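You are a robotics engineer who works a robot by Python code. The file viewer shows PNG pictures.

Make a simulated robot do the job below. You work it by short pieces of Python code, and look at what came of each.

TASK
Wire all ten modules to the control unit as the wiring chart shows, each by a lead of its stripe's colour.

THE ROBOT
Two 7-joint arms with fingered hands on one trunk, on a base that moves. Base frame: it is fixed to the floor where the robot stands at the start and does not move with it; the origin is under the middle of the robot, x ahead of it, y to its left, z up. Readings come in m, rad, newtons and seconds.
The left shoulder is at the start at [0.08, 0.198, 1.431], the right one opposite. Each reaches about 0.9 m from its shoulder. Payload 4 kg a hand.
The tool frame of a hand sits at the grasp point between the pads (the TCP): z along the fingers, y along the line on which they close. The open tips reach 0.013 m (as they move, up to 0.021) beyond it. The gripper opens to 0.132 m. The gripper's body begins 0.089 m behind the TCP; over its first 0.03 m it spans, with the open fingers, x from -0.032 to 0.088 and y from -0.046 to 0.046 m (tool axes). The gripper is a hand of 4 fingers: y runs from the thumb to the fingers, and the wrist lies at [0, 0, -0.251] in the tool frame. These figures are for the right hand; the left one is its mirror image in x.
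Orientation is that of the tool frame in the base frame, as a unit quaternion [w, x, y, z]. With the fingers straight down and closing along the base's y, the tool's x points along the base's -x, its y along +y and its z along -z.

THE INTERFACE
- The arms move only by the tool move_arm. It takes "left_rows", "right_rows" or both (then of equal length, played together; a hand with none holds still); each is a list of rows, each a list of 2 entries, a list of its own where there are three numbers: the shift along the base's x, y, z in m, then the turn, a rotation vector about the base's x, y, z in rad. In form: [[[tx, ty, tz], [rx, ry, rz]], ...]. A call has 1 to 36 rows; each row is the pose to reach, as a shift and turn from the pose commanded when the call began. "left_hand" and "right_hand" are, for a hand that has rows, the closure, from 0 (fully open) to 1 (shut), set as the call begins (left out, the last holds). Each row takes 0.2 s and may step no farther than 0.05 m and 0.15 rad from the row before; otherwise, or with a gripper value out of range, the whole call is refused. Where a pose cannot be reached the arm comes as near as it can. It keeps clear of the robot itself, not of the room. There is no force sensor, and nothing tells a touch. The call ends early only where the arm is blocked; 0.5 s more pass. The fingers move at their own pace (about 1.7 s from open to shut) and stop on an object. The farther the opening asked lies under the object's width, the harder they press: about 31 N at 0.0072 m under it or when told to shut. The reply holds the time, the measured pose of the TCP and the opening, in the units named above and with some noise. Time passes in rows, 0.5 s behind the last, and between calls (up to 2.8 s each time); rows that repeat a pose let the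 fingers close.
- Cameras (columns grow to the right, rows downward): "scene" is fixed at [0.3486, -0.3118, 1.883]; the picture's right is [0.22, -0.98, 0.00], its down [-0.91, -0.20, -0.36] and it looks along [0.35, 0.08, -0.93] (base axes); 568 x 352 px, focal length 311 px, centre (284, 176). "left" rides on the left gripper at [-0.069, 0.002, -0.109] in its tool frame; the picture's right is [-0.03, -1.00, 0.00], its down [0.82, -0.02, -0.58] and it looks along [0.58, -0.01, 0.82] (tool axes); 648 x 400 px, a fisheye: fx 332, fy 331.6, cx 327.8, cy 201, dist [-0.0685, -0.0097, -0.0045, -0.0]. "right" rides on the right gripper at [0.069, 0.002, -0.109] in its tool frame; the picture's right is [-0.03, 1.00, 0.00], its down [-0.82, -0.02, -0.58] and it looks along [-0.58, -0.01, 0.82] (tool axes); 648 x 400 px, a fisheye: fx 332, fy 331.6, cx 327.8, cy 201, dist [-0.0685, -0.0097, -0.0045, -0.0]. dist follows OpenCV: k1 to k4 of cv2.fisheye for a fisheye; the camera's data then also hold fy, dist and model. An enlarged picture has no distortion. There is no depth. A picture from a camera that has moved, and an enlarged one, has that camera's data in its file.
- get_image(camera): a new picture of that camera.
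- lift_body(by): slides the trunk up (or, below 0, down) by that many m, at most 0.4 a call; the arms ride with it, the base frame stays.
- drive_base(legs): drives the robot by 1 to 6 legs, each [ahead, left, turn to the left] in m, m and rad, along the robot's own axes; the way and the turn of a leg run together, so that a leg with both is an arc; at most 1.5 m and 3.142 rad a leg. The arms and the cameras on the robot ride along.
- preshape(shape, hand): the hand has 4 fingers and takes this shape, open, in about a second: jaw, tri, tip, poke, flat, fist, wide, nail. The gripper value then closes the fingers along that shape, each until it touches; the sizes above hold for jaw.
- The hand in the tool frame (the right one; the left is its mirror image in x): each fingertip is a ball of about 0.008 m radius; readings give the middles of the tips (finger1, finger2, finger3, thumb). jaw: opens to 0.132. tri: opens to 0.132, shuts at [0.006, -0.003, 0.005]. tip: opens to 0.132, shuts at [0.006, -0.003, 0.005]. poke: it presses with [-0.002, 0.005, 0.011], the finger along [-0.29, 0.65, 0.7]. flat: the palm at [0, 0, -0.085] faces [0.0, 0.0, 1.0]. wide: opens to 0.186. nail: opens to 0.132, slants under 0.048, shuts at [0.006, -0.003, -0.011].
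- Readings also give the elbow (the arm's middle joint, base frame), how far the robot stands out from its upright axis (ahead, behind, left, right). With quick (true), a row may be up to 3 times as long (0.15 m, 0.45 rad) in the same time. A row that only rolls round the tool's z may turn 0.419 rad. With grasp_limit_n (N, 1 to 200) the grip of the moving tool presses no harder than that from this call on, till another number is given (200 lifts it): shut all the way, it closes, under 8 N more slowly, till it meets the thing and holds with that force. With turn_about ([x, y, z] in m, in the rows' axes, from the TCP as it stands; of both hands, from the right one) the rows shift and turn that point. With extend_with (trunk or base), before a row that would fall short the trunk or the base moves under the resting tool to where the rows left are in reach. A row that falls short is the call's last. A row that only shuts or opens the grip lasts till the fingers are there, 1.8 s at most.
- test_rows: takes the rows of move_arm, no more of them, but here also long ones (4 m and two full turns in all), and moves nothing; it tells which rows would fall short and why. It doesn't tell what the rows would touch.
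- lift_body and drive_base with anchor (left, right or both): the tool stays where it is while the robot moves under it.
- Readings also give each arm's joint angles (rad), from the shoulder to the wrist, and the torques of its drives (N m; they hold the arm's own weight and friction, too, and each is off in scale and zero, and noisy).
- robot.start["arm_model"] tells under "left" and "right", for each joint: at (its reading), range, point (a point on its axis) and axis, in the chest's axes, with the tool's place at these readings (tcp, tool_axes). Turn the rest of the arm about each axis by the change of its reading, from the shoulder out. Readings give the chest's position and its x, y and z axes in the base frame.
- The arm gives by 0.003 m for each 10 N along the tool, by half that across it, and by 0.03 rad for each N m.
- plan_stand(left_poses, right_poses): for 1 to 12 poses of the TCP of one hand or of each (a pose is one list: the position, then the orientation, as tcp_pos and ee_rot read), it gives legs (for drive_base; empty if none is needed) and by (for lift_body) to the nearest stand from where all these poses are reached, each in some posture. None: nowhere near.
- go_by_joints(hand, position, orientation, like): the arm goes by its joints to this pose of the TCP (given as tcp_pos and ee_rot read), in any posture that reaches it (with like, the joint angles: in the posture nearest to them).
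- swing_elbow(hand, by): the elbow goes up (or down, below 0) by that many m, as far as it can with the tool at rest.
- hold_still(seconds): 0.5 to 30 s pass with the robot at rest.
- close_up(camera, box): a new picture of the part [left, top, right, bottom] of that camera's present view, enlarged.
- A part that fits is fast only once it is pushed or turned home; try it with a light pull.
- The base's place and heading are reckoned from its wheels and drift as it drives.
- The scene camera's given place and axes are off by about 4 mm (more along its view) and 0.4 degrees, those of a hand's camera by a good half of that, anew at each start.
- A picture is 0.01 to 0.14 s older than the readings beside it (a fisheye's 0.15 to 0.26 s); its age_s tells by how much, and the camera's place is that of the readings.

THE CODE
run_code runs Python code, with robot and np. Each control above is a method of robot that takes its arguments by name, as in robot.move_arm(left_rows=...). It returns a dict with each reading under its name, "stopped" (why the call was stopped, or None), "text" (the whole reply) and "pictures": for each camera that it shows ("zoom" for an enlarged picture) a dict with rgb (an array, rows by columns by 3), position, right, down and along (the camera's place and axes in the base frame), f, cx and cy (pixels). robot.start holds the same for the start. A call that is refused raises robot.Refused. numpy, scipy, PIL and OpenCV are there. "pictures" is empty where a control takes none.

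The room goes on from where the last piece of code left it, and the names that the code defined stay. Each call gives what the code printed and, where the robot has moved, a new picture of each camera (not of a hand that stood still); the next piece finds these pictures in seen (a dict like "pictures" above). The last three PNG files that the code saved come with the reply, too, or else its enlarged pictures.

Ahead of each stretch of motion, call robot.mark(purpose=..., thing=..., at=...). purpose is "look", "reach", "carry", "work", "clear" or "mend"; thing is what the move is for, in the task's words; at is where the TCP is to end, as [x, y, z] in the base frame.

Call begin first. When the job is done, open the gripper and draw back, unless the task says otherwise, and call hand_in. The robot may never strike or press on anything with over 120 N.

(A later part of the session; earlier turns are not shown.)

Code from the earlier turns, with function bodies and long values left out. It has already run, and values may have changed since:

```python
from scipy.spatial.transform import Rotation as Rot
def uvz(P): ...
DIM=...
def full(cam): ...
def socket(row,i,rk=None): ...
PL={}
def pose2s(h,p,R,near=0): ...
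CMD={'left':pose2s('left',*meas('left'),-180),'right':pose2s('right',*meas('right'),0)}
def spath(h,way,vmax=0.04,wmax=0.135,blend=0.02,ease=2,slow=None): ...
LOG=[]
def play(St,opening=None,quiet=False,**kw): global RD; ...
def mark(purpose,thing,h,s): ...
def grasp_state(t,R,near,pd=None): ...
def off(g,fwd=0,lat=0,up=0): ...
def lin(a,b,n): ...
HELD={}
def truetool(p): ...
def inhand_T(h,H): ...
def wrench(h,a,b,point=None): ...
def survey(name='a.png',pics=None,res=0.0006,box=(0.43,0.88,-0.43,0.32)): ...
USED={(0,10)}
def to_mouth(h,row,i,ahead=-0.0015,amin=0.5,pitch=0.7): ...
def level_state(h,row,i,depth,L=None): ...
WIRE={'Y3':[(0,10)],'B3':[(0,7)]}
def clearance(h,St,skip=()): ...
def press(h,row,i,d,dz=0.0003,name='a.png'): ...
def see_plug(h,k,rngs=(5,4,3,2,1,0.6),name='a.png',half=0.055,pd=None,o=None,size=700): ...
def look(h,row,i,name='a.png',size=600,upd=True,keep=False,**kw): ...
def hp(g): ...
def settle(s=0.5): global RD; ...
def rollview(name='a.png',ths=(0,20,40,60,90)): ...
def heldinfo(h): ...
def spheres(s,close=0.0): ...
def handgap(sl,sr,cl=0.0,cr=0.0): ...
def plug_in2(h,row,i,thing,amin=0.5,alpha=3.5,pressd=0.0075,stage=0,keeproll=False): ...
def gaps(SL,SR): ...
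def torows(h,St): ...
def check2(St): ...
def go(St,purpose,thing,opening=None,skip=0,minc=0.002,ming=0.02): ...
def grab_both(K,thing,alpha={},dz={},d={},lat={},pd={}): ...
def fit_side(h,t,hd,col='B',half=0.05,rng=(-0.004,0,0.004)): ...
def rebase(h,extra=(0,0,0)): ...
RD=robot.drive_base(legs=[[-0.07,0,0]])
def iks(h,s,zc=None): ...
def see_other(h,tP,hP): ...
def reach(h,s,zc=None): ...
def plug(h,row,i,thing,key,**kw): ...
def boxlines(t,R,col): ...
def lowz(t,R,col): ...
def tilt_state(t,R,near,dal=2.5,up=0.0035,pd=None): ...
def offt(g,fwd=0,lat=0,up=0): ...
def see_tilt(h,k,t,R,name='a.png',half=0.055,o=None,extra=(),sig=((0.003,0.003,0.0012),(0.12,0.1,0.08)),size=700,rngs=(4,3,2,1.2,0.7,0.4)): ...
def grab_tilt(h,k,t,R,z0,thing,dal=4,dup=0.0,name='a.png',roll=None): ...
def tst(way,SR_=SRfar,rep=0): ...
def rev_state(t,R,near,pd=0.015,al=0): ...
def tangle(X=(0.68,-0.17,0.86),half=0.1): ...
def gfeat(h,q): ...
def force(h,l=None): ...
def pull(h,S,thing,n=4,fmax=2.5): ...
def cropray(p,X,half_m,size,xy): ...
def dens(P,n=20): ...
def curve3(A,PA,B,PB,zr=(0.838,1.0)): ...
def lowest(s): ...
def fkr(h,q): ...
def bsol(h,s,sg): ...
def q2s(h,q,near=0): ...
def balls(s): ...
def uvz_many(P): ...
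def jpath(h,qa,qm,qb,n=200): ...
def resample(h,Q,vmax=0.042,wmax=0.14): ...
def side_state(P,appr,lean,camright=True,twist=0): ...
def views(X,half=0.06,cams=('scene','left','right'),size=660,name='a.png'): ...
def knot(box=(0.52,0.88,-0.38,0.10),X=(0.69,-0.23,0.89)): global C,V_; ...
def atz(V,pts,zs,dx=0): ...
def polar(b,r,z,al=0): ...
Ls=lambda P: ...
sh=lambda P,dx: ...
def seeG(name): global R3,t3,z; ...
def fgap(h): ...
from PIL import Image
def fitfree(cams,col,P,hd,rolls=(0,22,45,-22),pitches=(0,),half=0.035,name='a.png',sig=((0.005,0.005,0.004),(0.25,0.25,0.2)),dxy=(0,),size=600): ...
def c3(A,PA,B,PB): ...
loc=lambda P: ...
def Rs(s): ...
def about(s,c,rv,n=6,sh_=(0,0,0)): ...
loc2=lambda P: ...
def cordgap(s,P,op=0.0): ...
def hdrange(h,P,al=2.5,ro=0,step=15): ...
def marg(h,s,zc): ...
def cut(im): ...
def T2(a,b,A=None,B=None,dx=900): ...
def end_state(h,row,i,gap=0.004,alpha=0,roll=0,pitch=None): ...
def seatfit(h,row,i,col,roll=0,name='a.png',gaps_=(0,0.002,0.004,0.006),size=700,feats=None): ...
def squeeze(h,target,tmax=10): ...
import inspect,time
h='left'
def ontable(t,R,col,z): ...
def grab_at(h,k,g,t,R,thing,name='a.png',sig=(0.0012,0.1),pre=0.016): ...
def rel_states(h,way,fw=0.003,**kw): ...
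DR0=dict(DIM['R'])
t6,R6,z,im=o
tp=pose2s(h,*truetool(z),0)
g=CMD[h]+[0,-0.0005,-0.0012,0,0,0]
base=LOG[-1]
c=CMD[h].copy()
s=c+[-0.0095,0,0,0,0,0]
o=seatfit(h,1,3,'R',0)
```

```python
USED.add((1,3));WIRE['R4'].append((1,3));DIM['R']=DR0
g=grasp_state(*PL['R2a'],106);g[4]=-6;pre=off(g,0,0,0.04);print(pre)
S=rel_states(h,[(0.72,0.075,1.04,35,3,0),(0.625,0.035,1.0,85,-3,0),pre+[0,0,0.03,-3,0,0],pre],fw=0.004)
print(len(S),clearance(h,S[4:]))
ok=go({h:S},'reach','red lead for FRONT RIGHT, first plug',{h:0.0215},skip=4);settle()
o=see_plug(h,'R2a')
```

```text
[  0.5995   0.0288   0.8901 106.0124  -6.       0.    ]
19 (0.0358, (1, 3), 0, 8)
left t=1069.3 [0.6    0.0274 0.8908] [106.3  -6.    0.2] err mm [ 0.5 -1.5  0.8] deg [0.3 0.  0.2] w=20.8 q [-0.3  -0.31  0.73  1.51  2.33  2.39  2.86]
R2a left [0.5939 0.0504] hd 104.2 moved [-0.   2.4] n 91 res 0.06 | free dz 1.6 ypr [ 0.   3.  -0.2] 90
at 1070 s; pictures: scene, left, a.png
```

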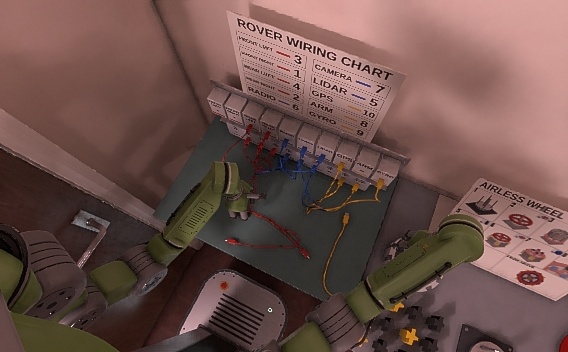

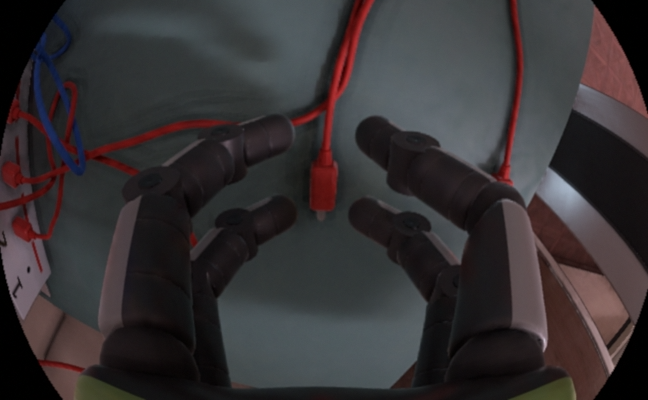

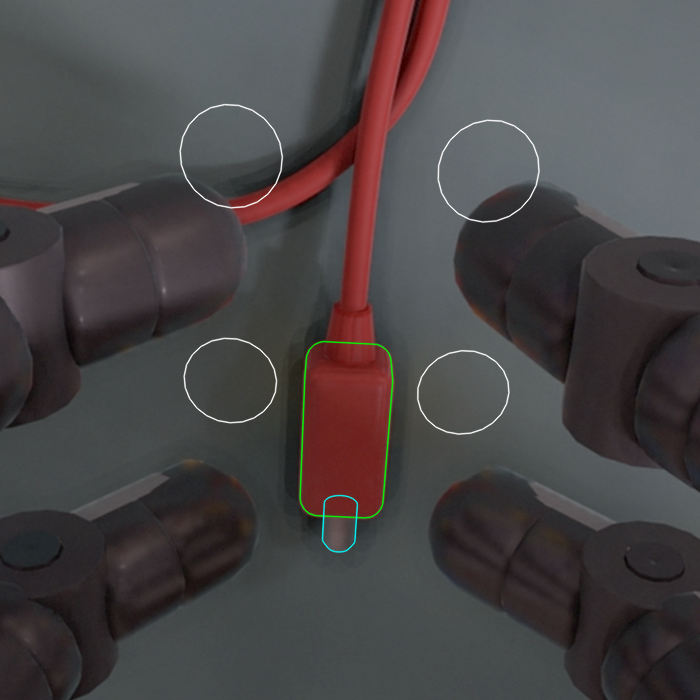

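```python
ok=grab_both({h:'R2a'},'red lead for FRONT RIGHT, first plug',alpha={h:-5},dz={h:-0.0013})
print(fgap(h),inhand_T(h,HELD[h]))
```

```text
landing force {'left': array([-0.1, -0.2, -2.2])}
left [ 11.9  12.3 -13.4 -11.7] [ 0.4 -0.2 -4. ]
first [19.3  -0.9  -1.82 -1.47  4.69  0.1 ] 72
held [19.03 -0.9  -1.54 -1.5   4.67  0.16] n 58 res 0.79
(np.float64(25.7), np.float64(23.6)) [19.03 -0.9  -1.54 -1.5   4.67  0.16]
at 1072 s; pictures: scene, left, a.png
```

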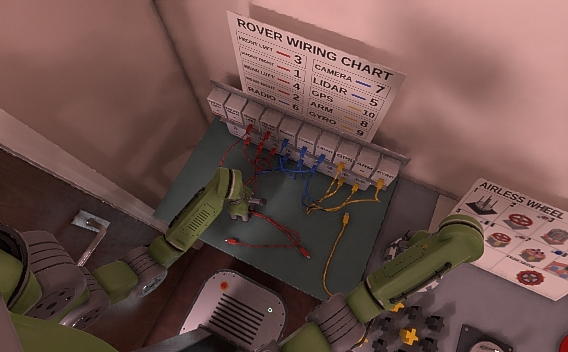

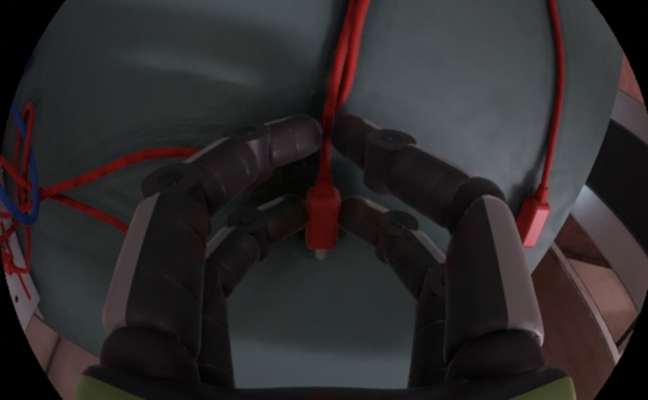

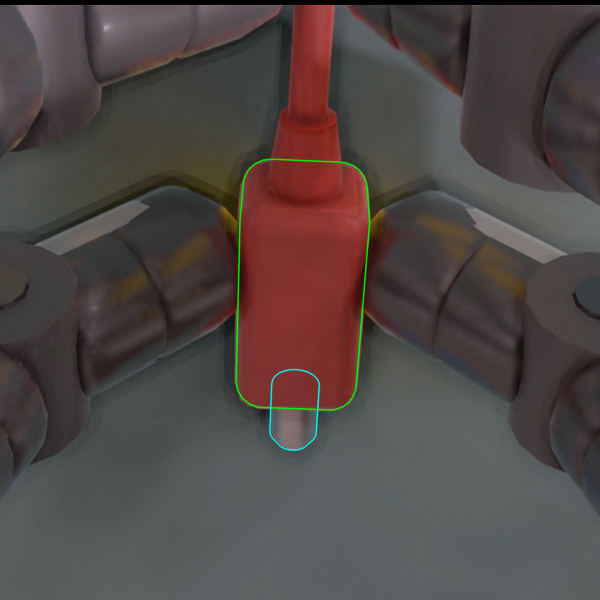

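```python
c=CMD[h].copy();s=end_state(h,0,1,gap=0.004,alpha=0.0);print(s.round(4))
S=spath(h,[c+[-0.003,0.008,0.028,0,0,0],(0.578,0.125,0.895,85,-3,0),(0.625,0.20,0.90,50,0,0),(0.715,0.205,0.90,15,0,0),s+[-0.022,0.004,0.004,0,0,0],s],vmax=0.028,blend=0.015,slow=(0.008,0.004))
print(len(S),clearance(h,S))
n1=int(np.argmin(np.linalg.norm(S[:,:3]-[0.60,0.17,0.897],axis=1)))+1
ok=go({h:S[:n1]},'carry','red lead for FRONT RIGHT, to port 1');print(force(h),fgap(h))
C=survey('a.png',res=0.0004,box=(0.46,0.88,-0.28,0.30))
```

```text
[ 0.8099  0.1749  0.8871  1.7072  0.0014 -0.0045]
20 (0.0052, (0, 2), 19, 10)
left t=1074.7 [0.6084 0.1746 0.8995] [62.8 -0.9 -0.1] err mm [0.2 1.3 1.3] deg [ 0.4  0.1 -0.1] w=6.3 q [ 0.06 -0.48  0.98  1.39  2.22  2.44  1.68]
[ 0.3 -0.2 -0.4] (np.float64(25.7), np.float64(21.8))
0 R [0.8467 0.1355] 8 n 17 area 262
1 R [0.8464 0.0814] 4 n 23 area 270
2 R [0.8475 0.029 ] 0 n 16 area 229
3 R [ 0.6367 -0.1577] -88 n 48 area 449
4 R [0.4228 0.0235] 178 n 32 area 251
5 B [ 0.854  -0.0255] 0 n 38 area 256
6 B [ 0.8535 -0.0797] 3 n 40 area 244
7 B [ 0.8501 -0.1341] 0 n 35 area 229
8 Y [ 0.8475 -0.2422] -8 n 24 area 224
9 Y [ 0.8472 -0.2953] -8 n 20 area 234
10 Y [ 0.7355 -0.3028] 9 n 48 area 533
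at 1075 s; pictures: scene, left, a.png
```

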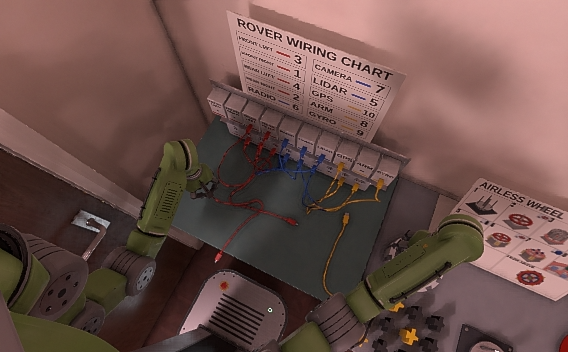

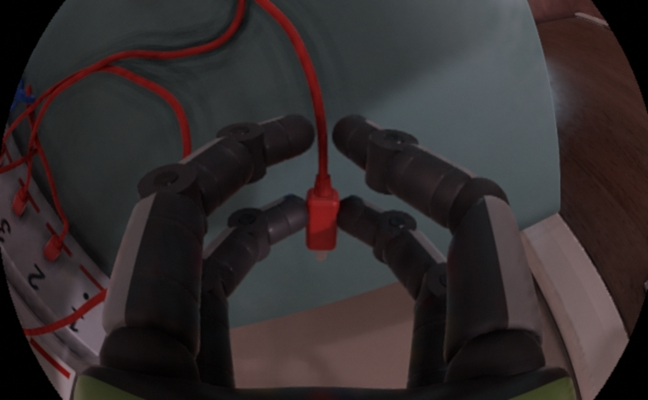

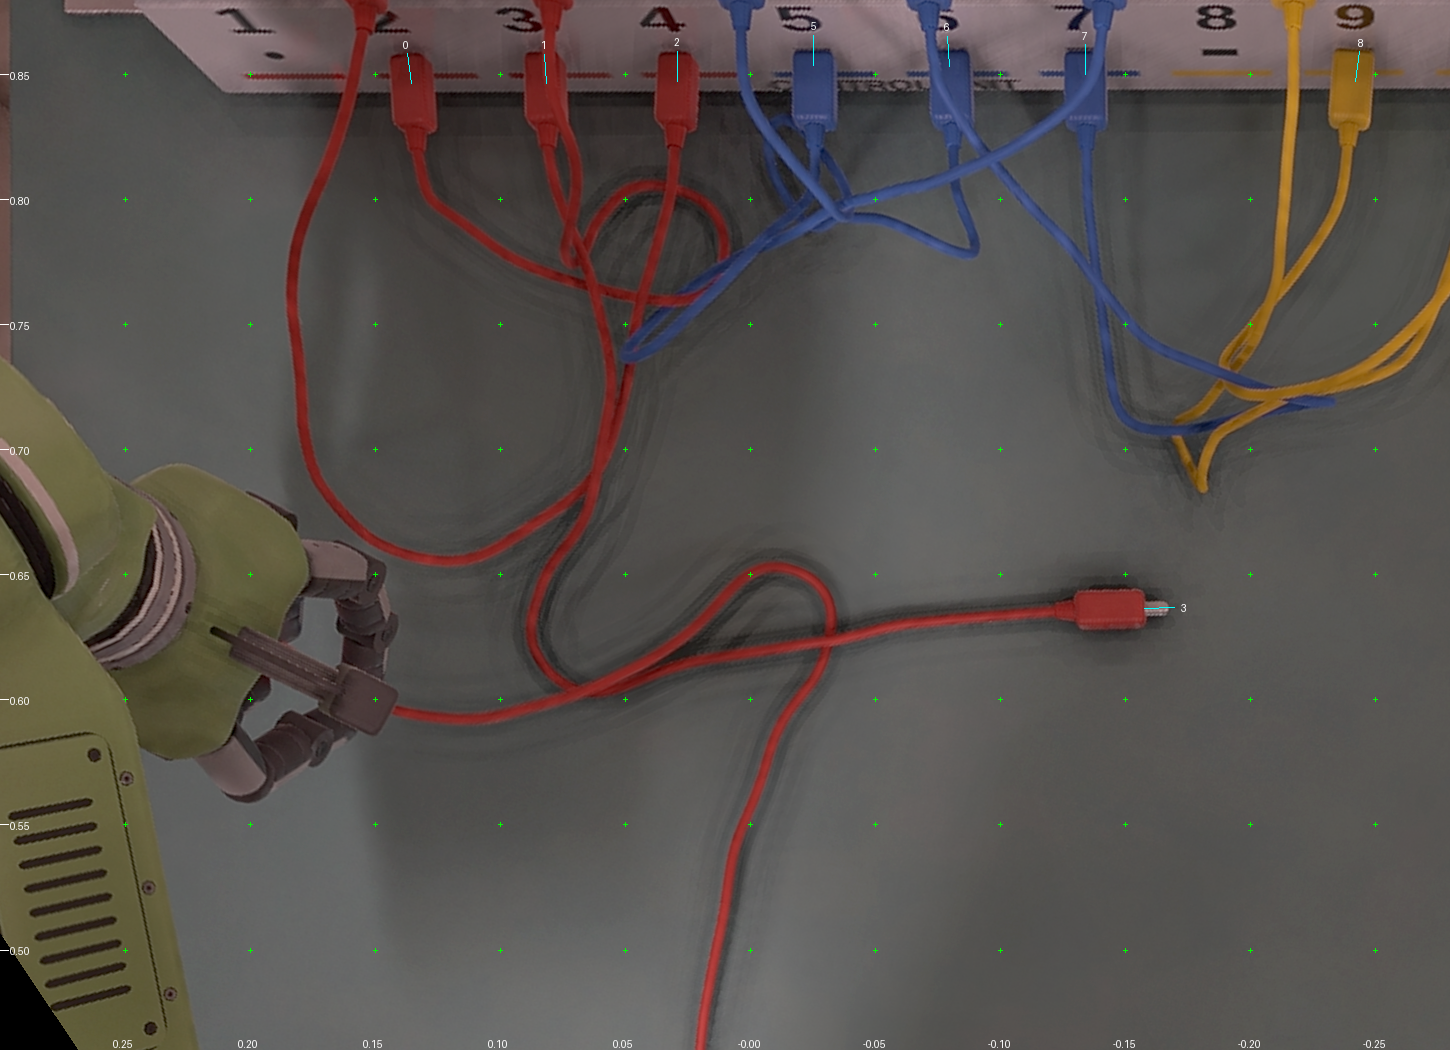

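```python
o=views((0.44,0.02,0.845),0.06,cams=('scene','left','right'),size=660,name='a.png')
t,R=fitfree(['scene'],'R',(0.435,0.023,0.845),175,rolls=(0,30),pitches=(0,-15),dxy=(-0.006,0,0.006),name='b.png',sig=((0.008,0.008,0.004),(0.25,0.25,0.2)))
```

```text
face [0.4202 0.0266 0.8337] ypr [160.5  48.1  67. ] n 94 0.24 low -14.0
at 1075 s; pictures: a.png, b.png
```

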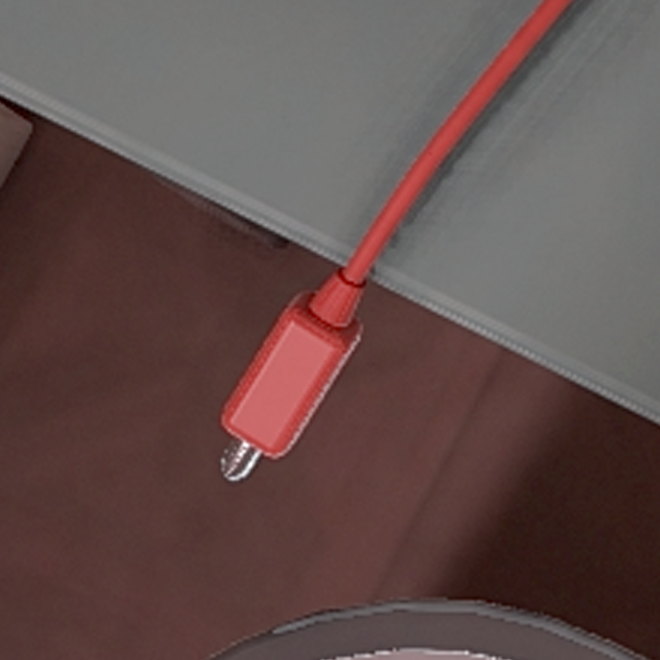

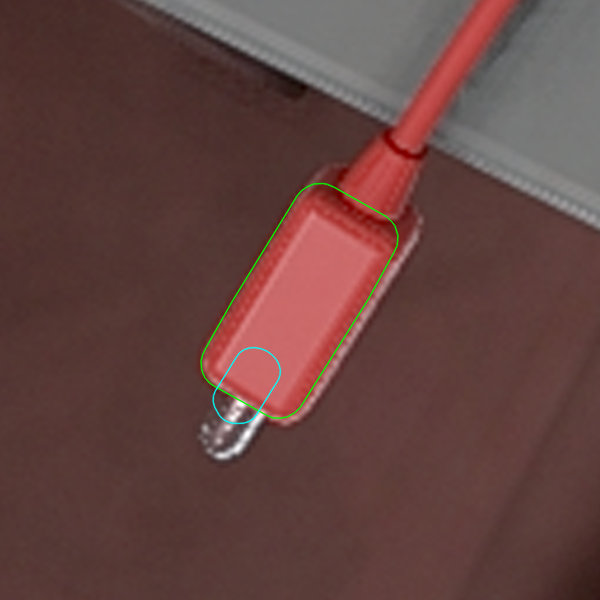

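```python
ok=pull(h,S[n1:],'red lead for FRONT RIGHT, to port 1',n=len(S),fmax=3) if False else go({h:S[n1:]},'carry','red lead for FRONT RIGHT, to port 1')
settle();print(force(h),fgap(h))
a,f,e=look(h,0,1)
C=survey('b.png',res=0.0004,box=(0.40,0.88,-0.28,0.30))
```

```text
left t=1078.2 [0.811  0.1746 0.8862] [ 2.  -0.   0.1] err mm [ 1.2 -0.3 -0.9] deg [ 0.3 -0.   0.1] w=6.2 q [0.06 0.35 0.64 0.66 2.47 2.02 0.88]
[0.2 0.1 0.7] (np.float64(24.5), np.float64(21.8))
locate [ 0.9 -0.3  0.6] +- [0.85 0.46 0.81] [-0.2 -1.  -0.2] h0.1:16/0.3
held [19.07 -0.83 -1.02 -0.37  4.99 -0.76] n 61 res 0.65
tip: ahead -2.54 left 0.44 up 1.55 | front face: ahead -12.00 left 0.18 up 0.70 | yaw 1.6 pitch 5.1 roll -0.6
hand-CMD [ 0.7 -0.  -0.2  0.4  0.1  0.2]
0 R [0.8469 0.1354] 8 n 15 area 256
1 R [0.8465 0.0814] 4 n 24 area 266
2 R [0.8477 0.029 ] 0 n 18 area 226
3 R [ 0.6369 -0.1567] -89 n 62 area 443
4 R [0.4248 0.0086] -155 n 35 area 272
5 B [ 0.8468 -0.0253] 0 n 29 area 256
6 B [ 0.8535 -0.0798] 3 n 42 area 242
7 B [ 0.8498 -0.1341] 0 n 36 area 229
8 Y [ 0.8474 -0.2421] -8 n 25 area 225
9 Y [ 0.8472 -0.2951] -8 n 22 area 232
10 Y [ 0.7355 -0.3028] 9 n 49 area 535
at 1079 s; pictures: scene, left, a.png, b.png
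```

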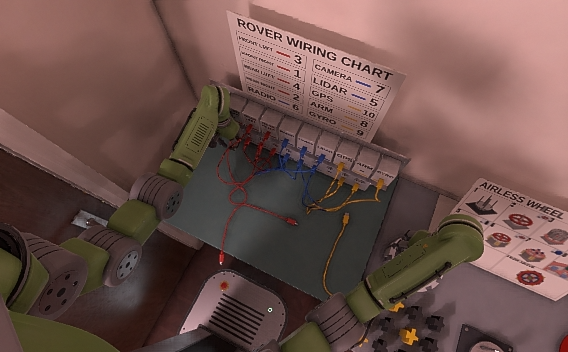

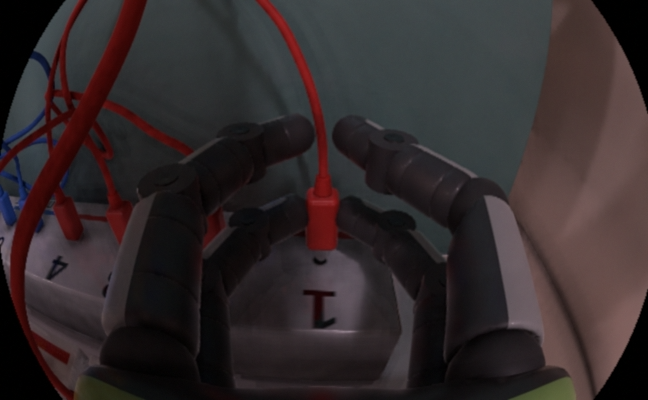

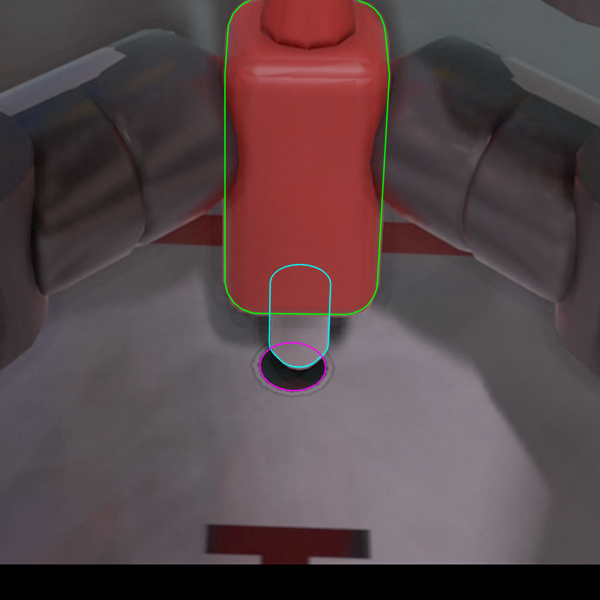

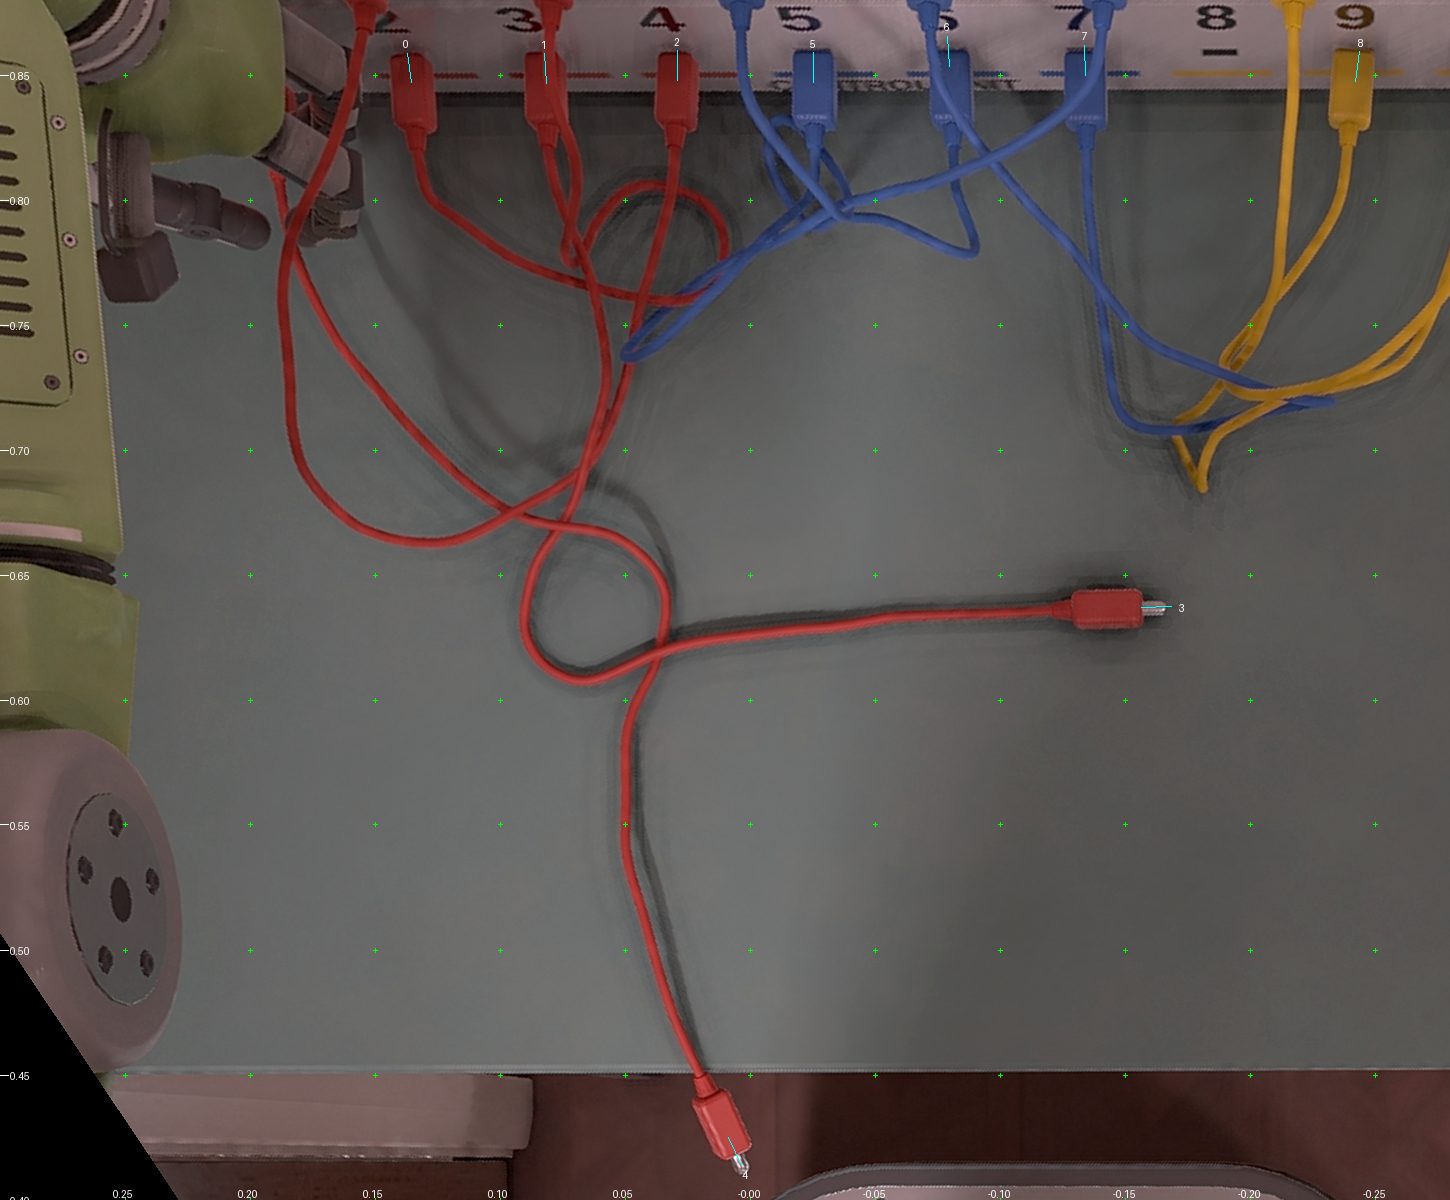

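```python
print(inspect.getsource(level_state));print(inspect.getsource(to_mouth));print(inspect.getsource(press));print(level_state(h,0,1,0.0062),CMD[h],uvz(socket(0,1)))
```

```text
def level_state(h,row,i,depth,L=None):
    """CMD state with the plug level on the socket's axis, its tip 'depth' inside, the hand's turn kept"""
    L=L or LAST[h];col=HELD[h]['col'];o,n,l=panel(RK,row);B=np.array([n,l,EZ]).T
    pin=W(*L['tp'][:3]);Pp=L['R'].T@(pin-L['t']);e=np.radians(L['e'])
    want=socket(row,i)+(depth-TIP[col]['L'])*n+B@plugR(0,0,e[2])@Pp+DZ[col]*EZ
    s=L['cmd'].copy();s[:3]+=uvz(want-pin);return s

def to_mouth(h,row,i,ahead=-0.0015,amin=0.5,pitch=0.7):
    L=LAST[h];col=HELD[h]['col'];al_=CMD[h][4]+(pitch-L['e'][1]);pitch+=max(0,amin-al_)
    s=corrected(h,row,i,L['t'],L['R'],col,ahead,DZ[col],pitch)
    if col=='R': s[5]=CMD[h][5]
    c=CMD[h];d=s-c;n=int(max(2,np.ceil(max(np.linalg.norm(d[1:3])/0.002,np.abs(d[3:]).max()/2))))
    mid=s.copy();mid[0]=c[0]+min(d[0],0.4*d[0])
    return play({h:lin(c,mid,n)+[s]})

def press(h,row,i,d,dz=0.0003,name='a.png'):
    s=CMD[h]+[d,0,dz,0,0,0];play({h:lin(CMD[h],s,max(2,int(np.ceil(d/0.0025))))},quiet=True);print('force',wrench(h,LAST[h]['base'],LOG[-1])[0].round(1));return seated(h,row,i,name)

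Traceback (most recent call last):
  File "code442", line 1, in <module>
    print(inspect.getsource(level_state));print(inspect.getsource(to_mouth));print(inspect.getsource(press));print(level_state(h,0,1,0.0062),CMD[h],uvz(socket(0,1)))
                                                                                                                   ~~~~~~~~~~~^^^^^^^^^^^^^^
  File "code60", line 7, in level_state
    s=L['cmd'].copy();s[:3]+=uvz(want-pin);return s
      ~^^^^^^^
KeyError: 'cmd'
at 1079 s; pictures: none, as the robot has not moved
```

```python
src=open('pi2.py').read()
src=src.replace("abs(a[2]-DZ[col])<0.0015 and","abs(a[2]-DZ[col])<(0.002 if col=='R' else 0.0015) and").replace("(abs(e[1])<4 or","(abs(e[1])<(6 if col=='R' else 4) or")
src=src.replace("s3[2]+=0.0004","s3[2]+=0.0004\n    if col=='R':\n        ex=float(np.clip((L['R'].T@(W(*L['tp'][:3])-L['t']))[2]-0.0015,0,0.0015));s2[2]-=ex*0.6;s3[2]-=ex+0.0004;print('lowered',round(ex*1000,1))")
open('pi3.py','w').write(src);exec(compile(src,'pi3.py','exec'),globals())
ok=plug(h,0,1,'red lead for FRONT RIGHT, plug into port 1','R2',pressd=0.0085);print(fgap(h))
```

```text
mouth force [2.5 0.4 0.4]
locate [ 0.3 -0.5 -0.4] +- [0.87 0.45 0.85] [-0.3  0.1 -0.4] h0.1:15/0.4
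held [18.77 -1.   -0.33 -0.65  6.32 -1.14] n 61 res 0.77
tip: ahead 1.40 left -0.09 up 0.68 | front face: ahead -8.04 left -0.31 up -0.36 | yaw 1.3 pitch 6.3 roll -0.9
hand-CMD [-0.8  0.1 -0.2  0.5 -0.   0.2]
lowered 0.9
push force [13.7 -0.9 -1.4]
no marks
held [16.26 -1.01 -3.28 -1.36  0.75 -0.85] n 44 res 1.24
tip: ahead 10.38 left -0.32 up -0.89 | front face: ahead 0.91 left -0.37 up -1.54 | yaw 0.3 pitch 3.9 roll -0.9
hand-CMD [-6.2 -0.5 -0.6  0.1 -0.4 -0.1]
label shift left -0.6 up -0.5 match 0.98
gap mm 0.08 (raw 0.55)
no marks
held [15.98 -1.09 -3.15 -1.47 -1.58 -1.05] n 54 res 1.47
tip: ahead 9.04 left -0.78 up -0.12 | front face: ahead -0.45 left -0.77 up -0.48 | yaw -0.1 pitch 2.1 roll -1.0
hand-CMD [ 2.6 -0.8  0.1 -0.1  0.2 -0. ]
label shift left -0.7 up -0.5 match 0.98
gap mm 0.43 (raw 0.91)
pull force [-5.4  0.1  1.3]
SEATED 0 1
{'Y3': [(0, 10), (1, 8)], 'B3': [(0, 7), (1, 6)], 'R1': [(0, 2), (1, 4)], 'Y1': [], 'Y2': [(0, 9), (1, 10)], 'B2': [(0, 5), (1, 7)], 'B1': [(0, 6), (1, 5)], 'R4': [(0, 4), (1, 3)], 'R3': [(0, 3)], 'R2': [(0, 1)]}
(np.float64(24.0), np.float64(21.8))
at 1083 s; pictures: scene, left, a.png
```

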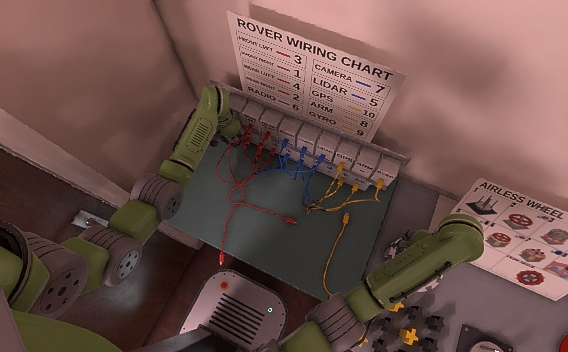

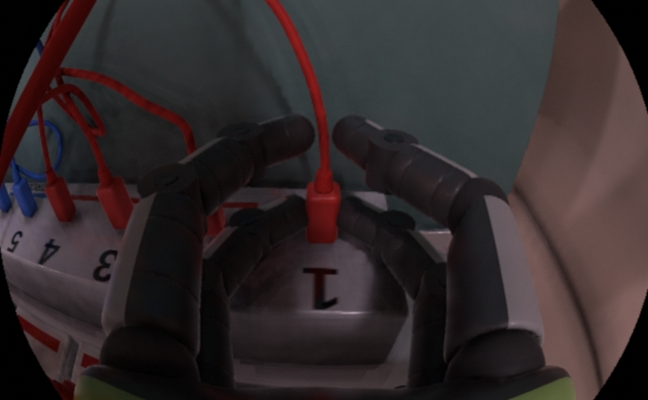

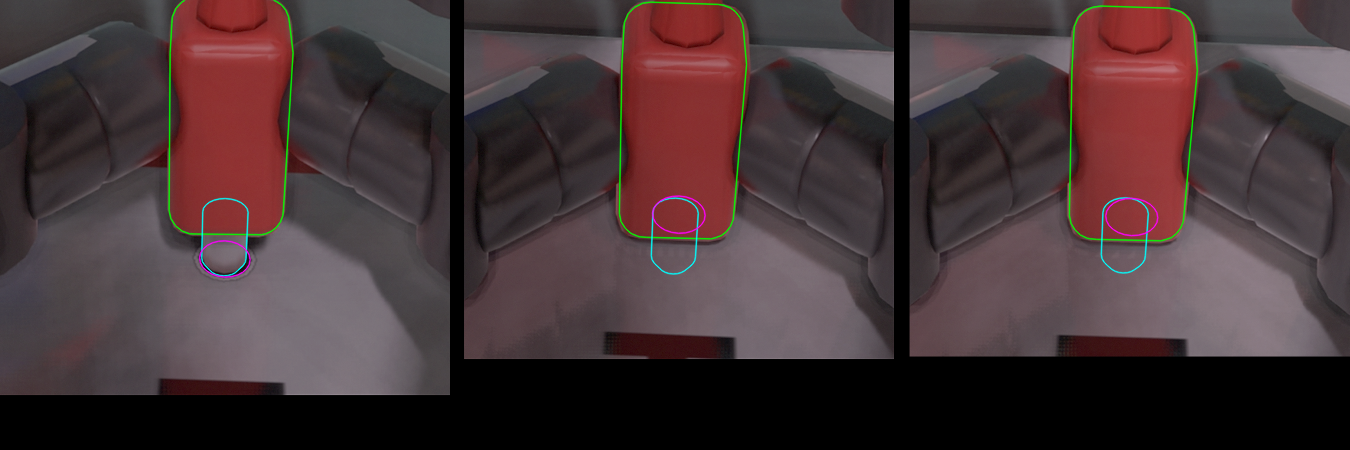

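```python
C=survey('b.png',res=0.0004,box=(0.40,0.88,-0.28,0.30))
t,R=fitfree(['scene'],'R',(0.433,0.014,0.833),-158,rolls=(0,25,-25,45),pitches=(-20,-35),dxy=(0,),name='a.png',sig=((0.003,0.003,0.002),(0.25,0.25,0.2)))
print('boot end',uvz(t-0.0365*R[:,0]).round(4))
for al in(-25,-15,0):
    g=np.array([0.437,0.0145,0.836,-158,al,0])
    S=spath(h,[CMD[h]+[-0.02,0,0.05,0,0,0],(0.6,0.15,1.0,-80,0,0),offt(g,0,0,0.05),g])
    print(al,check2({h:S}).split('\n')[0][:330])
```

```text
0 R [0.8468 0.1353] 8 n 17 area 252
1 R [0.8466 0.0814] 4 n 21 area 262
2 R [0.8476 0.028 ] -4 n 20 area 225
3 R [ 0.6372 -0.1519] -89 n 67 area 451
4 R [0.4249 0.0085] -156 n 38 area 269
5 B [ 0.8543 -0.0256] 0 n 40 area 259
6 B [ 0.857  -0.0799] 2 n 52 area 243
7 B [ 0.8498 -0.1341] 0 n 34 area 229
8 Y [ 0.8475 -0.2412] -4 n 28 area 226
9 Y [ 0.8472 -0.2952] -8 n 20 area 235
10 Y [ 0.7356 -0.3029] 9 n 53 area 526
face [0.4208 0.0121 0.8233] ypr [-167.6   44.1  -23.3] n 93 0.31 low -24.0
boot end [0.4465 0.0177 0.8487]
-25 every row is in reach
-15 every row is in reach
0 every row is in reach
at 1083 s; pictures: scene, b.png, a.png
```

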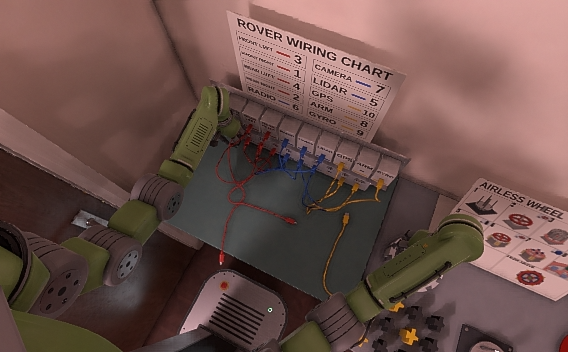

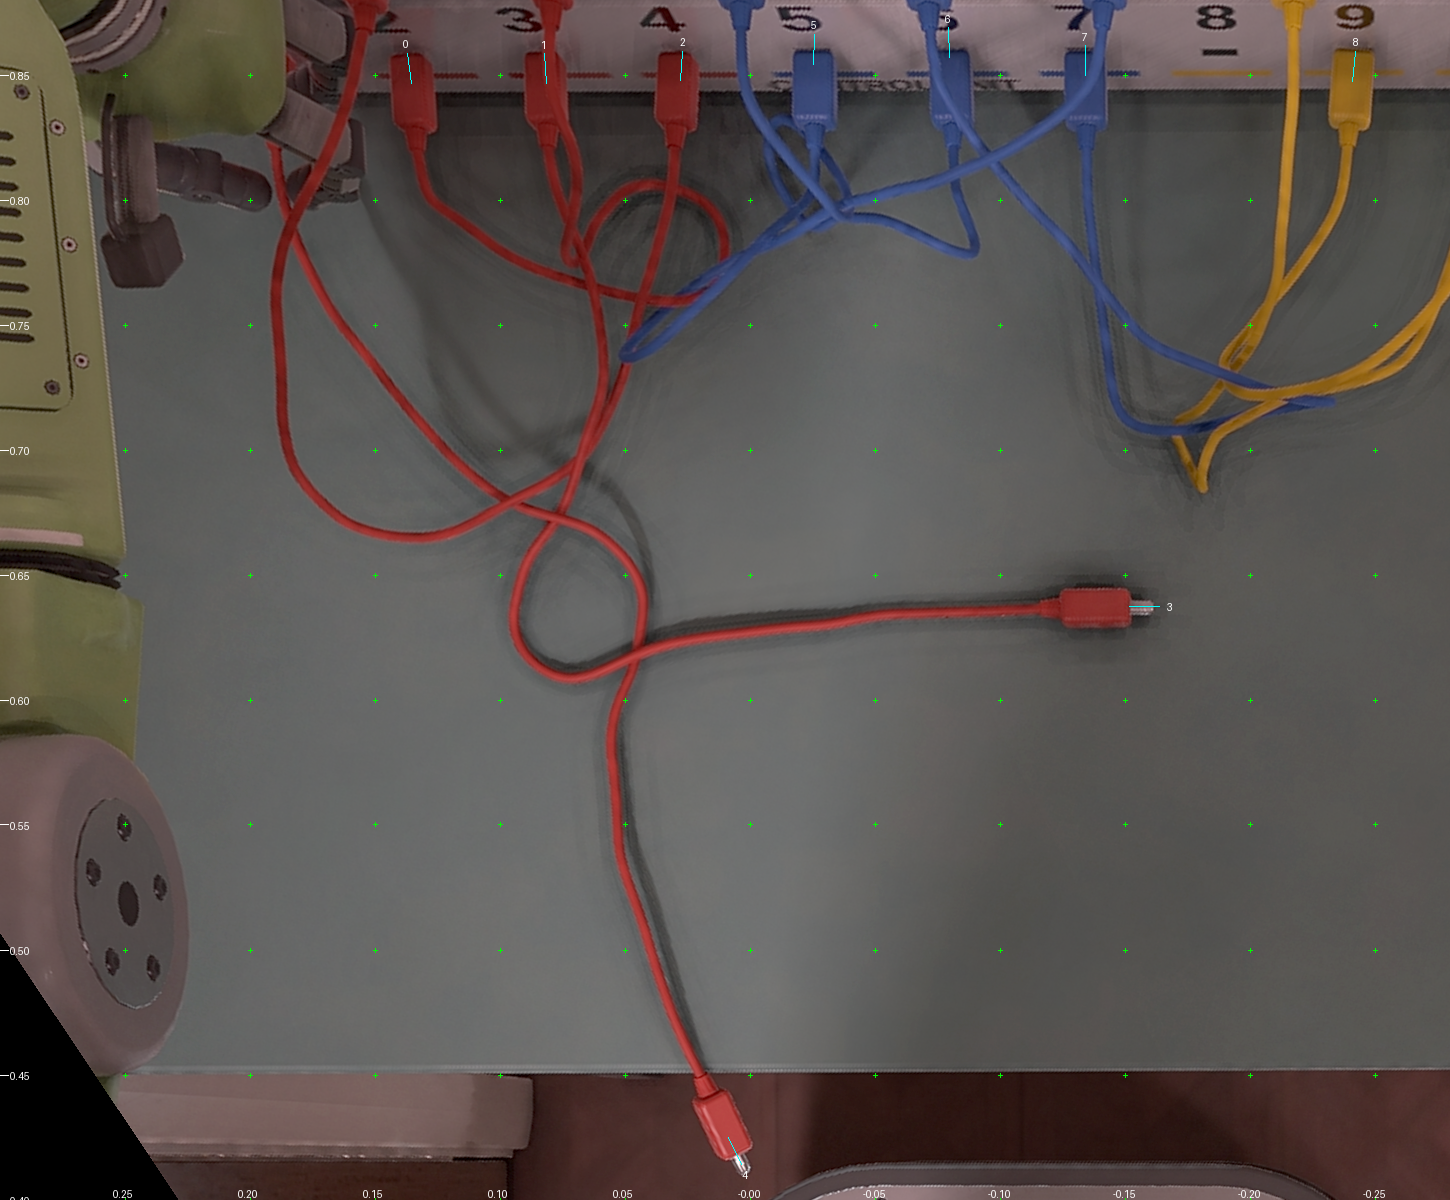

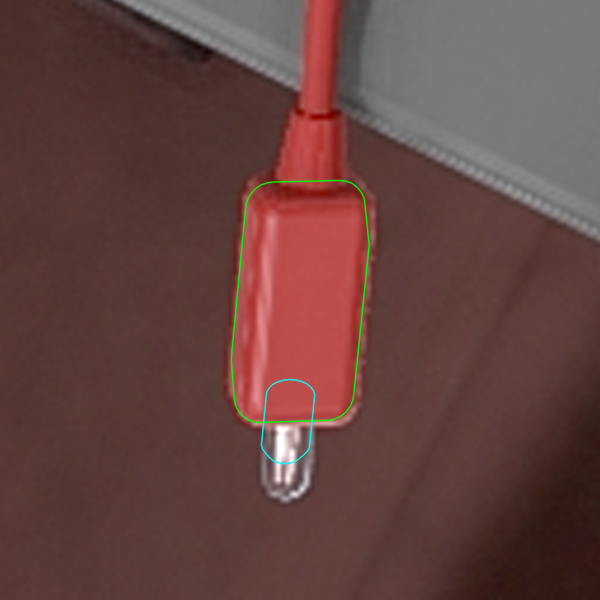

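```python
for du in(0,-0.02,-0.04,-0.06,-0.08):
    g=np.array([0.435+du,0.0145,0.837,-158,-25,0])
    S=spath(h,[CMD[h]+[-0.02,0,0.05,0,0,0],(0.6,0.15,1.0,-80,0,0),(0.45,0.02,0.89,-158,-15,0),g])
    print(du,check2({h:S}).split('\n')[0][:230])
g=np.array([0.435,0.0145,0.837,-158,-25,0])
for m,q in sorted(iks(h,g),key=lambda x:-x[0])[:8]: print('  ',round(m,2),np.round(q,2))
z=robot.close_up(camera='scene',box=[60,200,360,352])['pictures']['zoom'];Image.fromarray(np.clip(z['rgb']*1.6,0,255).astype(np.uint8)).resize((1136,704)).save('a.png')
```

```text
0 every row is in reach
-0.02 every row is in reach
-0.04 every row is in reach
-0.06 every row is in reach
-0.08 every row is in reach
   0.51 [-1.09 -0.64  0.29  2.06  2.03  2.03 -0.83]
   0.46 [-1.09 -0.7   0.39  2.    2.04  2.01 -0.81]
   0.45 [-1.09 -0.58  0.18  2.12  2.02  2.05 -0.85]
   0.4 [-1.09 -0.76  0.5   1.93  2.06  1.98 -0.79]
   0.39 [-1.09 -0.58  0.18  2.12  0.25 -2.05 -2.61]
   0.39 [-1.09 -0.64  0.29  2.06  0.24 -2.03 -2.61]
   0.39 [-1.09 -0.52  0.07  2.18  0.26 -2.07 -2.61]
   0.39 [-1.09 -0.52  0.07  2.18  2.01  2.07 -0.86]
at 1083 s; pictures: scene, a.png
```

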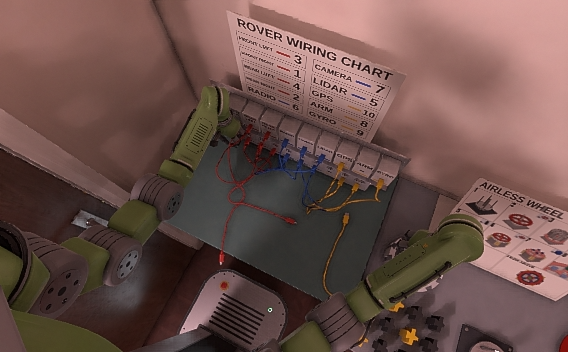

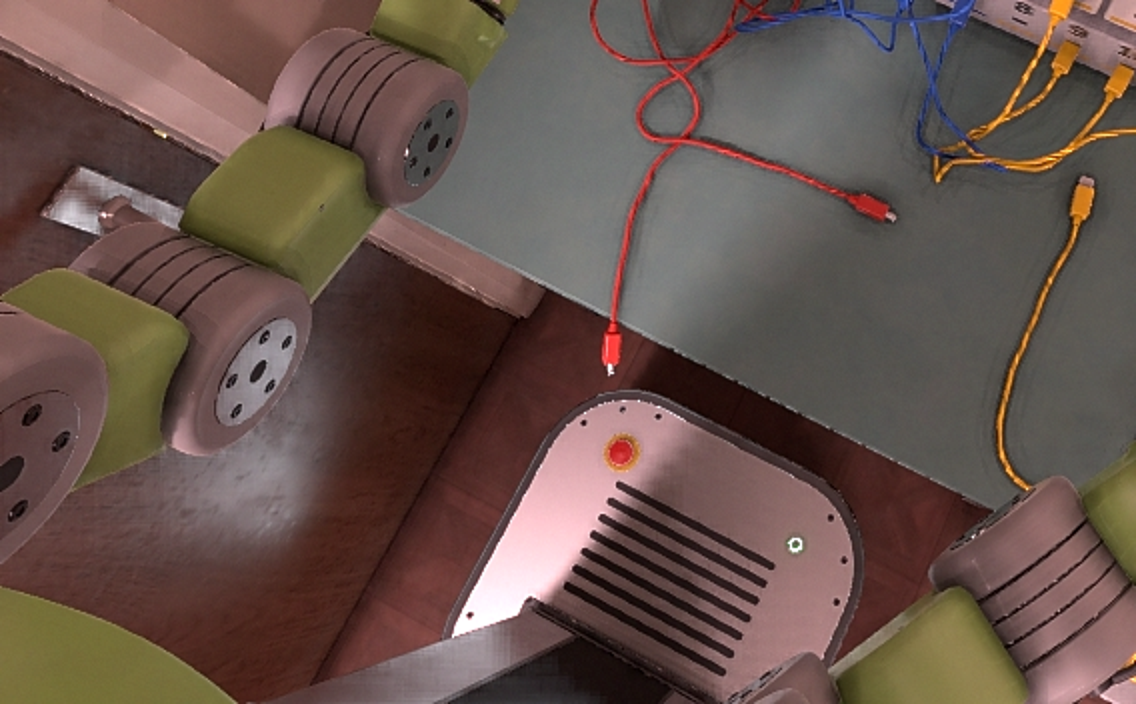

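```python
AM=robot.start['arm_model']['left']
def fkpts(q):
    P=[np.array(p,float) for p in AM['point']]+[np.array(AM['tcp'])];A=[np.array(a,float) for a in AM['axis']]
    for j in range(7):
        Rj=Rot.from_rotvec(A[j]*(q[j]-AM['at'][j])).as_matrix()
        for k in range(j+1,8): P[k]=P[j]+Rj@(P[k]-P[j])
        for k in range(j+1,7): A[k]=Rj@A[k]
    Cx=np.array(RD['chest axes']);return np.array([uvz(np.array(RD['chest position'])+Cx.T@p) for p in P])
print(fkpts(RD['left_joint angles'])[[1,2,3,5,7]].round(3),uvz(np.array(RD['left_elbow'])).round(3))
for al,ro,hd in[(-25,0,-158),(-15,0,-158),(-15,0,-170),(-25,10,-158),(-25,-10,-158),(0,0,22),(-8,0,-160)]:
    g=np.array([0.437,0.0145,0.839,hd,al,ro]) if al!=-8 else np.array([0.49,0.036,0.849,hd,al,ro])
    Q=iks(h,g);print(al,ro,hd)
    seen_=set()
    for m,q in sorted(Q,key=lambda x:x[1][2]):
        if round(q[2],1) in (0.3,0.7,1.1,1.5) and round(q[2],1) not in seen_:
            seen_.add(round(q[2],1));P=fkpts(q);print('   ',np.round(q[:4],2),'j3',P[2].round(3),'elbow',P[3].round(3),'wrist',P[5].round(3))
p=full('scene')
z=robot.close_up(camera='scene',box=[55,195,135,260])['pictures']['zoom'];Image.fromarray(np.clip(z['rgb']*1.6,0,255).astype(np.uint8)).resize((1136,704)).save('a.png')
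for px in[(80,218),(108,228),(92,222),(104,224),(89,252)]:
    d=np.array(p['along'])+(px[0]-p['cx'])/p['f']*np.array(p['right'])+(px[1]-p['cy'])/p['f']*np.array(p['down']);o=uvz(np.array(p['position']));d=uvz(d)
    print(px,[(o+d*(v-o[1])/d[1]).round(3) for v in(0.355,0.30)])
```

```text
[[0.266 0.142 1.376]
 [0.324 0.146 1.218]
 [0.482 0.156 1.151]
 [0.788 0.175 1.142]
 [0.804 0.175 0.891]] [0.479 0.153 1.15 ]
-25 0 -158
    [-1.08 -0.63  0.29  2.06] j3 [0.219 0.23  1.24 ] elbow [0.208 0.25  1.07 ] wrist [ 0.353 -0.02   1.078]
    [-1.08 -0.88  0.71  1.8 ] j3 [0.205 0.256 1.268] elbow [0.208 0.25  1.097] wrist [ 0.353 -0.02   1.078]
    [-1.08 -1.14  1.13  1.5 ] j3 [0.194 0.277 1.305] elbow [0.21  0.246 1.137] wrist [ 0.353 -0.02   1.078]
-15 0 -158
    [-0.85 -0.6   0.29  2.08] j3 [0.204 0.214 1.237] elbow [0.192 0.227 1.066] wrist [ 0.393 -0.004  1.091]
    [-0.85 -0.85  0.71  1.82] j3 [0.184 0.237 1.264] elbow [0.192 0.228 1.093] wrist [ 0.393 -0.004  1.091]
    [-0.85 -1.11  1.13  1.53] j3 [0.168 0.256 1.301] elbow [0.194 0.226 1.134] wrist [ 0.393 -0.004  1.091]
-15 0 -170
    [-0.83 -0.63  0.29  2.1 ] j3 [0.199 0.215 1.24 ] elbow [0.184 0.232 1.07 ] wrist [0.39  0.006 1.091]
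    [-0.83 -0.88  0.71  1.84] j3 [0.179 0.238 1.269] elbow [0.183 0.233 1.097] wrist [0.39  0.006 1.091]
    [-0.83 -1.14  1.13  1.55] j3 [0.163 0.255 1.306] elbow [0.186 0.23  1.138] wrist [0.39  0.006 1.091]
-25 10 -158
    [-1.03 -0.78  0.29  2.13] j3 [0.205 0.244 1.256] elbow [0.18  0.285 1.091] wrist [0.338 0.022 1.075]
    [-1.03 -1.03  0.71  1.87] j3 [0.192 0.266 1.29 ] elbow [0.182 0.283 1.119] wrist [0.338 0.022 1.075]
-25 -10 -158
    [-1.09 -0.49  0.29  1.96] j3 [0.23  0.212 1.227] elbow [0.23  0.211 1.056] wrist [ 0.371 -0.061  1.075]
    [-1.09 -0.73  0.71  1.69] j3 [0.215 0.241 1.25 ] elbow [0.23  0.212 1.081] wrist [ 0.371 -0.061  1.075]
    [-1.09 -0.97  1.13  1.38] j3 [0.203 0.265 1.28 ] elbow [0.231 0.209 1.12 ] wrist [ 0.371 -0.061  1.075]
0 0 22
    [-0.71 -0.56  0.29  2.07] j3 [0.199 0.2   1.233] elbow [0.191 0.207 1.062] wrist [0.422 0.007 1.095]
    [-0.71 -0.8   0.71  1.81] j3 [0.175 0.221 1.259] elbow [0.189 0.208 1.088] wrist [0.422 0.007 1.095]
    [-0.71 -1.06  1.13  1.51] j3 [0.155 0.238 1.294] elbow [0.191 0.207 1.129] wrist [0.422 0.007 1.095]
-8 0 -160
    [-0.49 -0.45  0.29  2.02] j3 [0.202 0.177 1.225] elbow [0.208 0.173 1.053] wrist [0.475 0.029 1.105]
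    [-0.49 -0.69  0.71  1.76] j3 [0.172 0.193 1.247] elbow [0.205 0.175 1.079] wrist [0.475 0.029 1.105]
    [-0.49 -0.94  1.13  1.46] j3 [0.147 0.207 1.277] elbow [0.205 0.175 1.119] wrist [0.475 0.029 1.105]
(80, 218) [array([0.354, 0.355, 1.066]), array([0.36 , 0.3  , 1.143])]
(108, 228) [array([0.356, 0.355, 0.928]), array([0.361, 0.3  , 1.018])]
(92, 222) [array([0.355, 0.355, 1.013]), array([0.361, 0.3  , 1.094])]
(104, 224) [array([0.362, 0.355, 0.958]), array([0.367, 0.3  , 1.045])]
(89, 252) [array([0.273, 0.355, 0.939]), array([0.287, 0.3  , 1.028])]
at 1083 s; pictures: a.png
```

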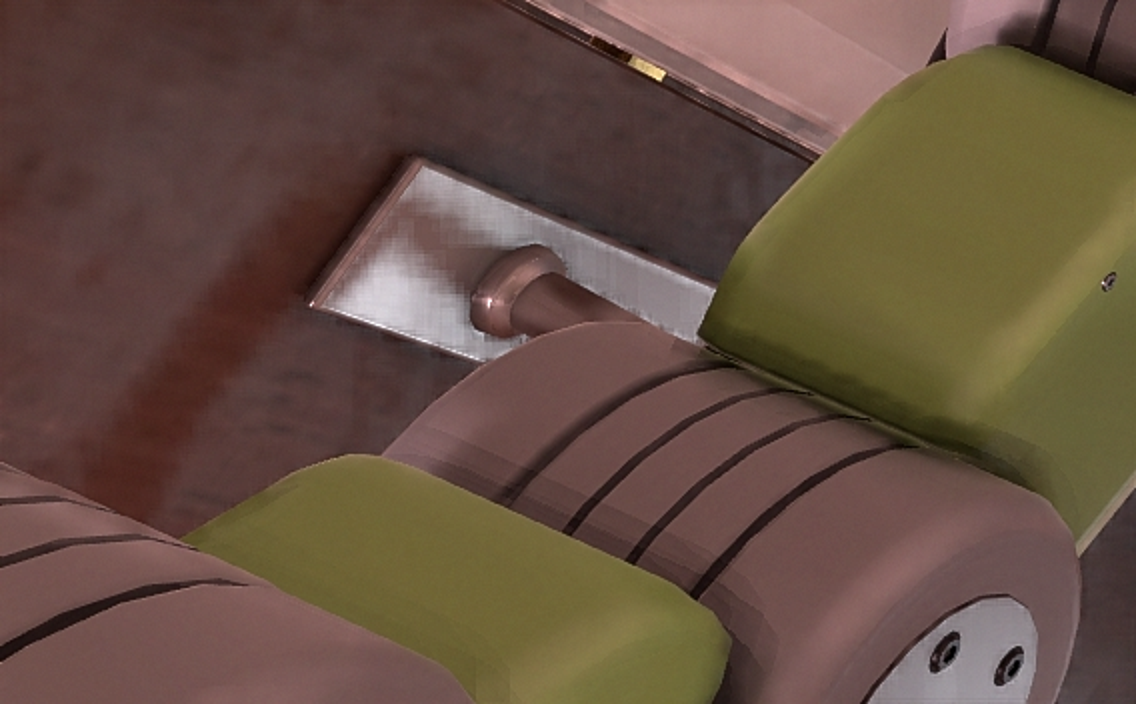

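```python
pre=np.array([0.4315,0.0115,0.878,22,0,0])
S=rel_states(h,[(0.71,0.20,0.955,5,2,0),(0.56,0.11,0.95,15,0,0),pre+[0.004,0.002,0.025,0,0,0],pre])
print(len(S),clearance(h,S[4:]))
ok=go({h:S},'mend','red lead for FRONT RIGHT, plug jutting over the table edge',{h:0.026},skip=4);settle()
print(uvz(np.array(RD['left_elbow'])).round(3),np.round(RD['left_joint torques'],1))
t,R=fitfree(['left'],'R',(0.433,0.013,0.834),-158,rolls=(0,25,-25,45),pitches=(-20,),dxy=(-0.003,0.003),name='a.png',sig=((0.004,0.004,0.004),(0.25,0.25,0.2)))
print('boot end',uvz(t-0.0365*R[:,0]).round(4))
```

```text
17 (0.0354, (1, 3), 0, 12)
left t=1087.5 [0.4317 0.0098 0.8786] [22.4 -0.1 -0.1] err mm [ 0.2 -1.7  0.6] deg [ 0.4 -0.1 -0.1] w=25.8 q [-0.74 -0.86  0.79  1.89  2.29  2.31  1.85]
[0.188 0.209 1.09 ] [-0.4 -1.6  7.7  4.8 -0.2  0.   0.1]
face [0.4176 0.0107 0.8289] ypr [-160.4   21.    59.4] n 87 0.4 low -17.8
boot end [0.4497 0.0221 0.842 ]
at 1088 s; pictures: scene, left, a.png
```

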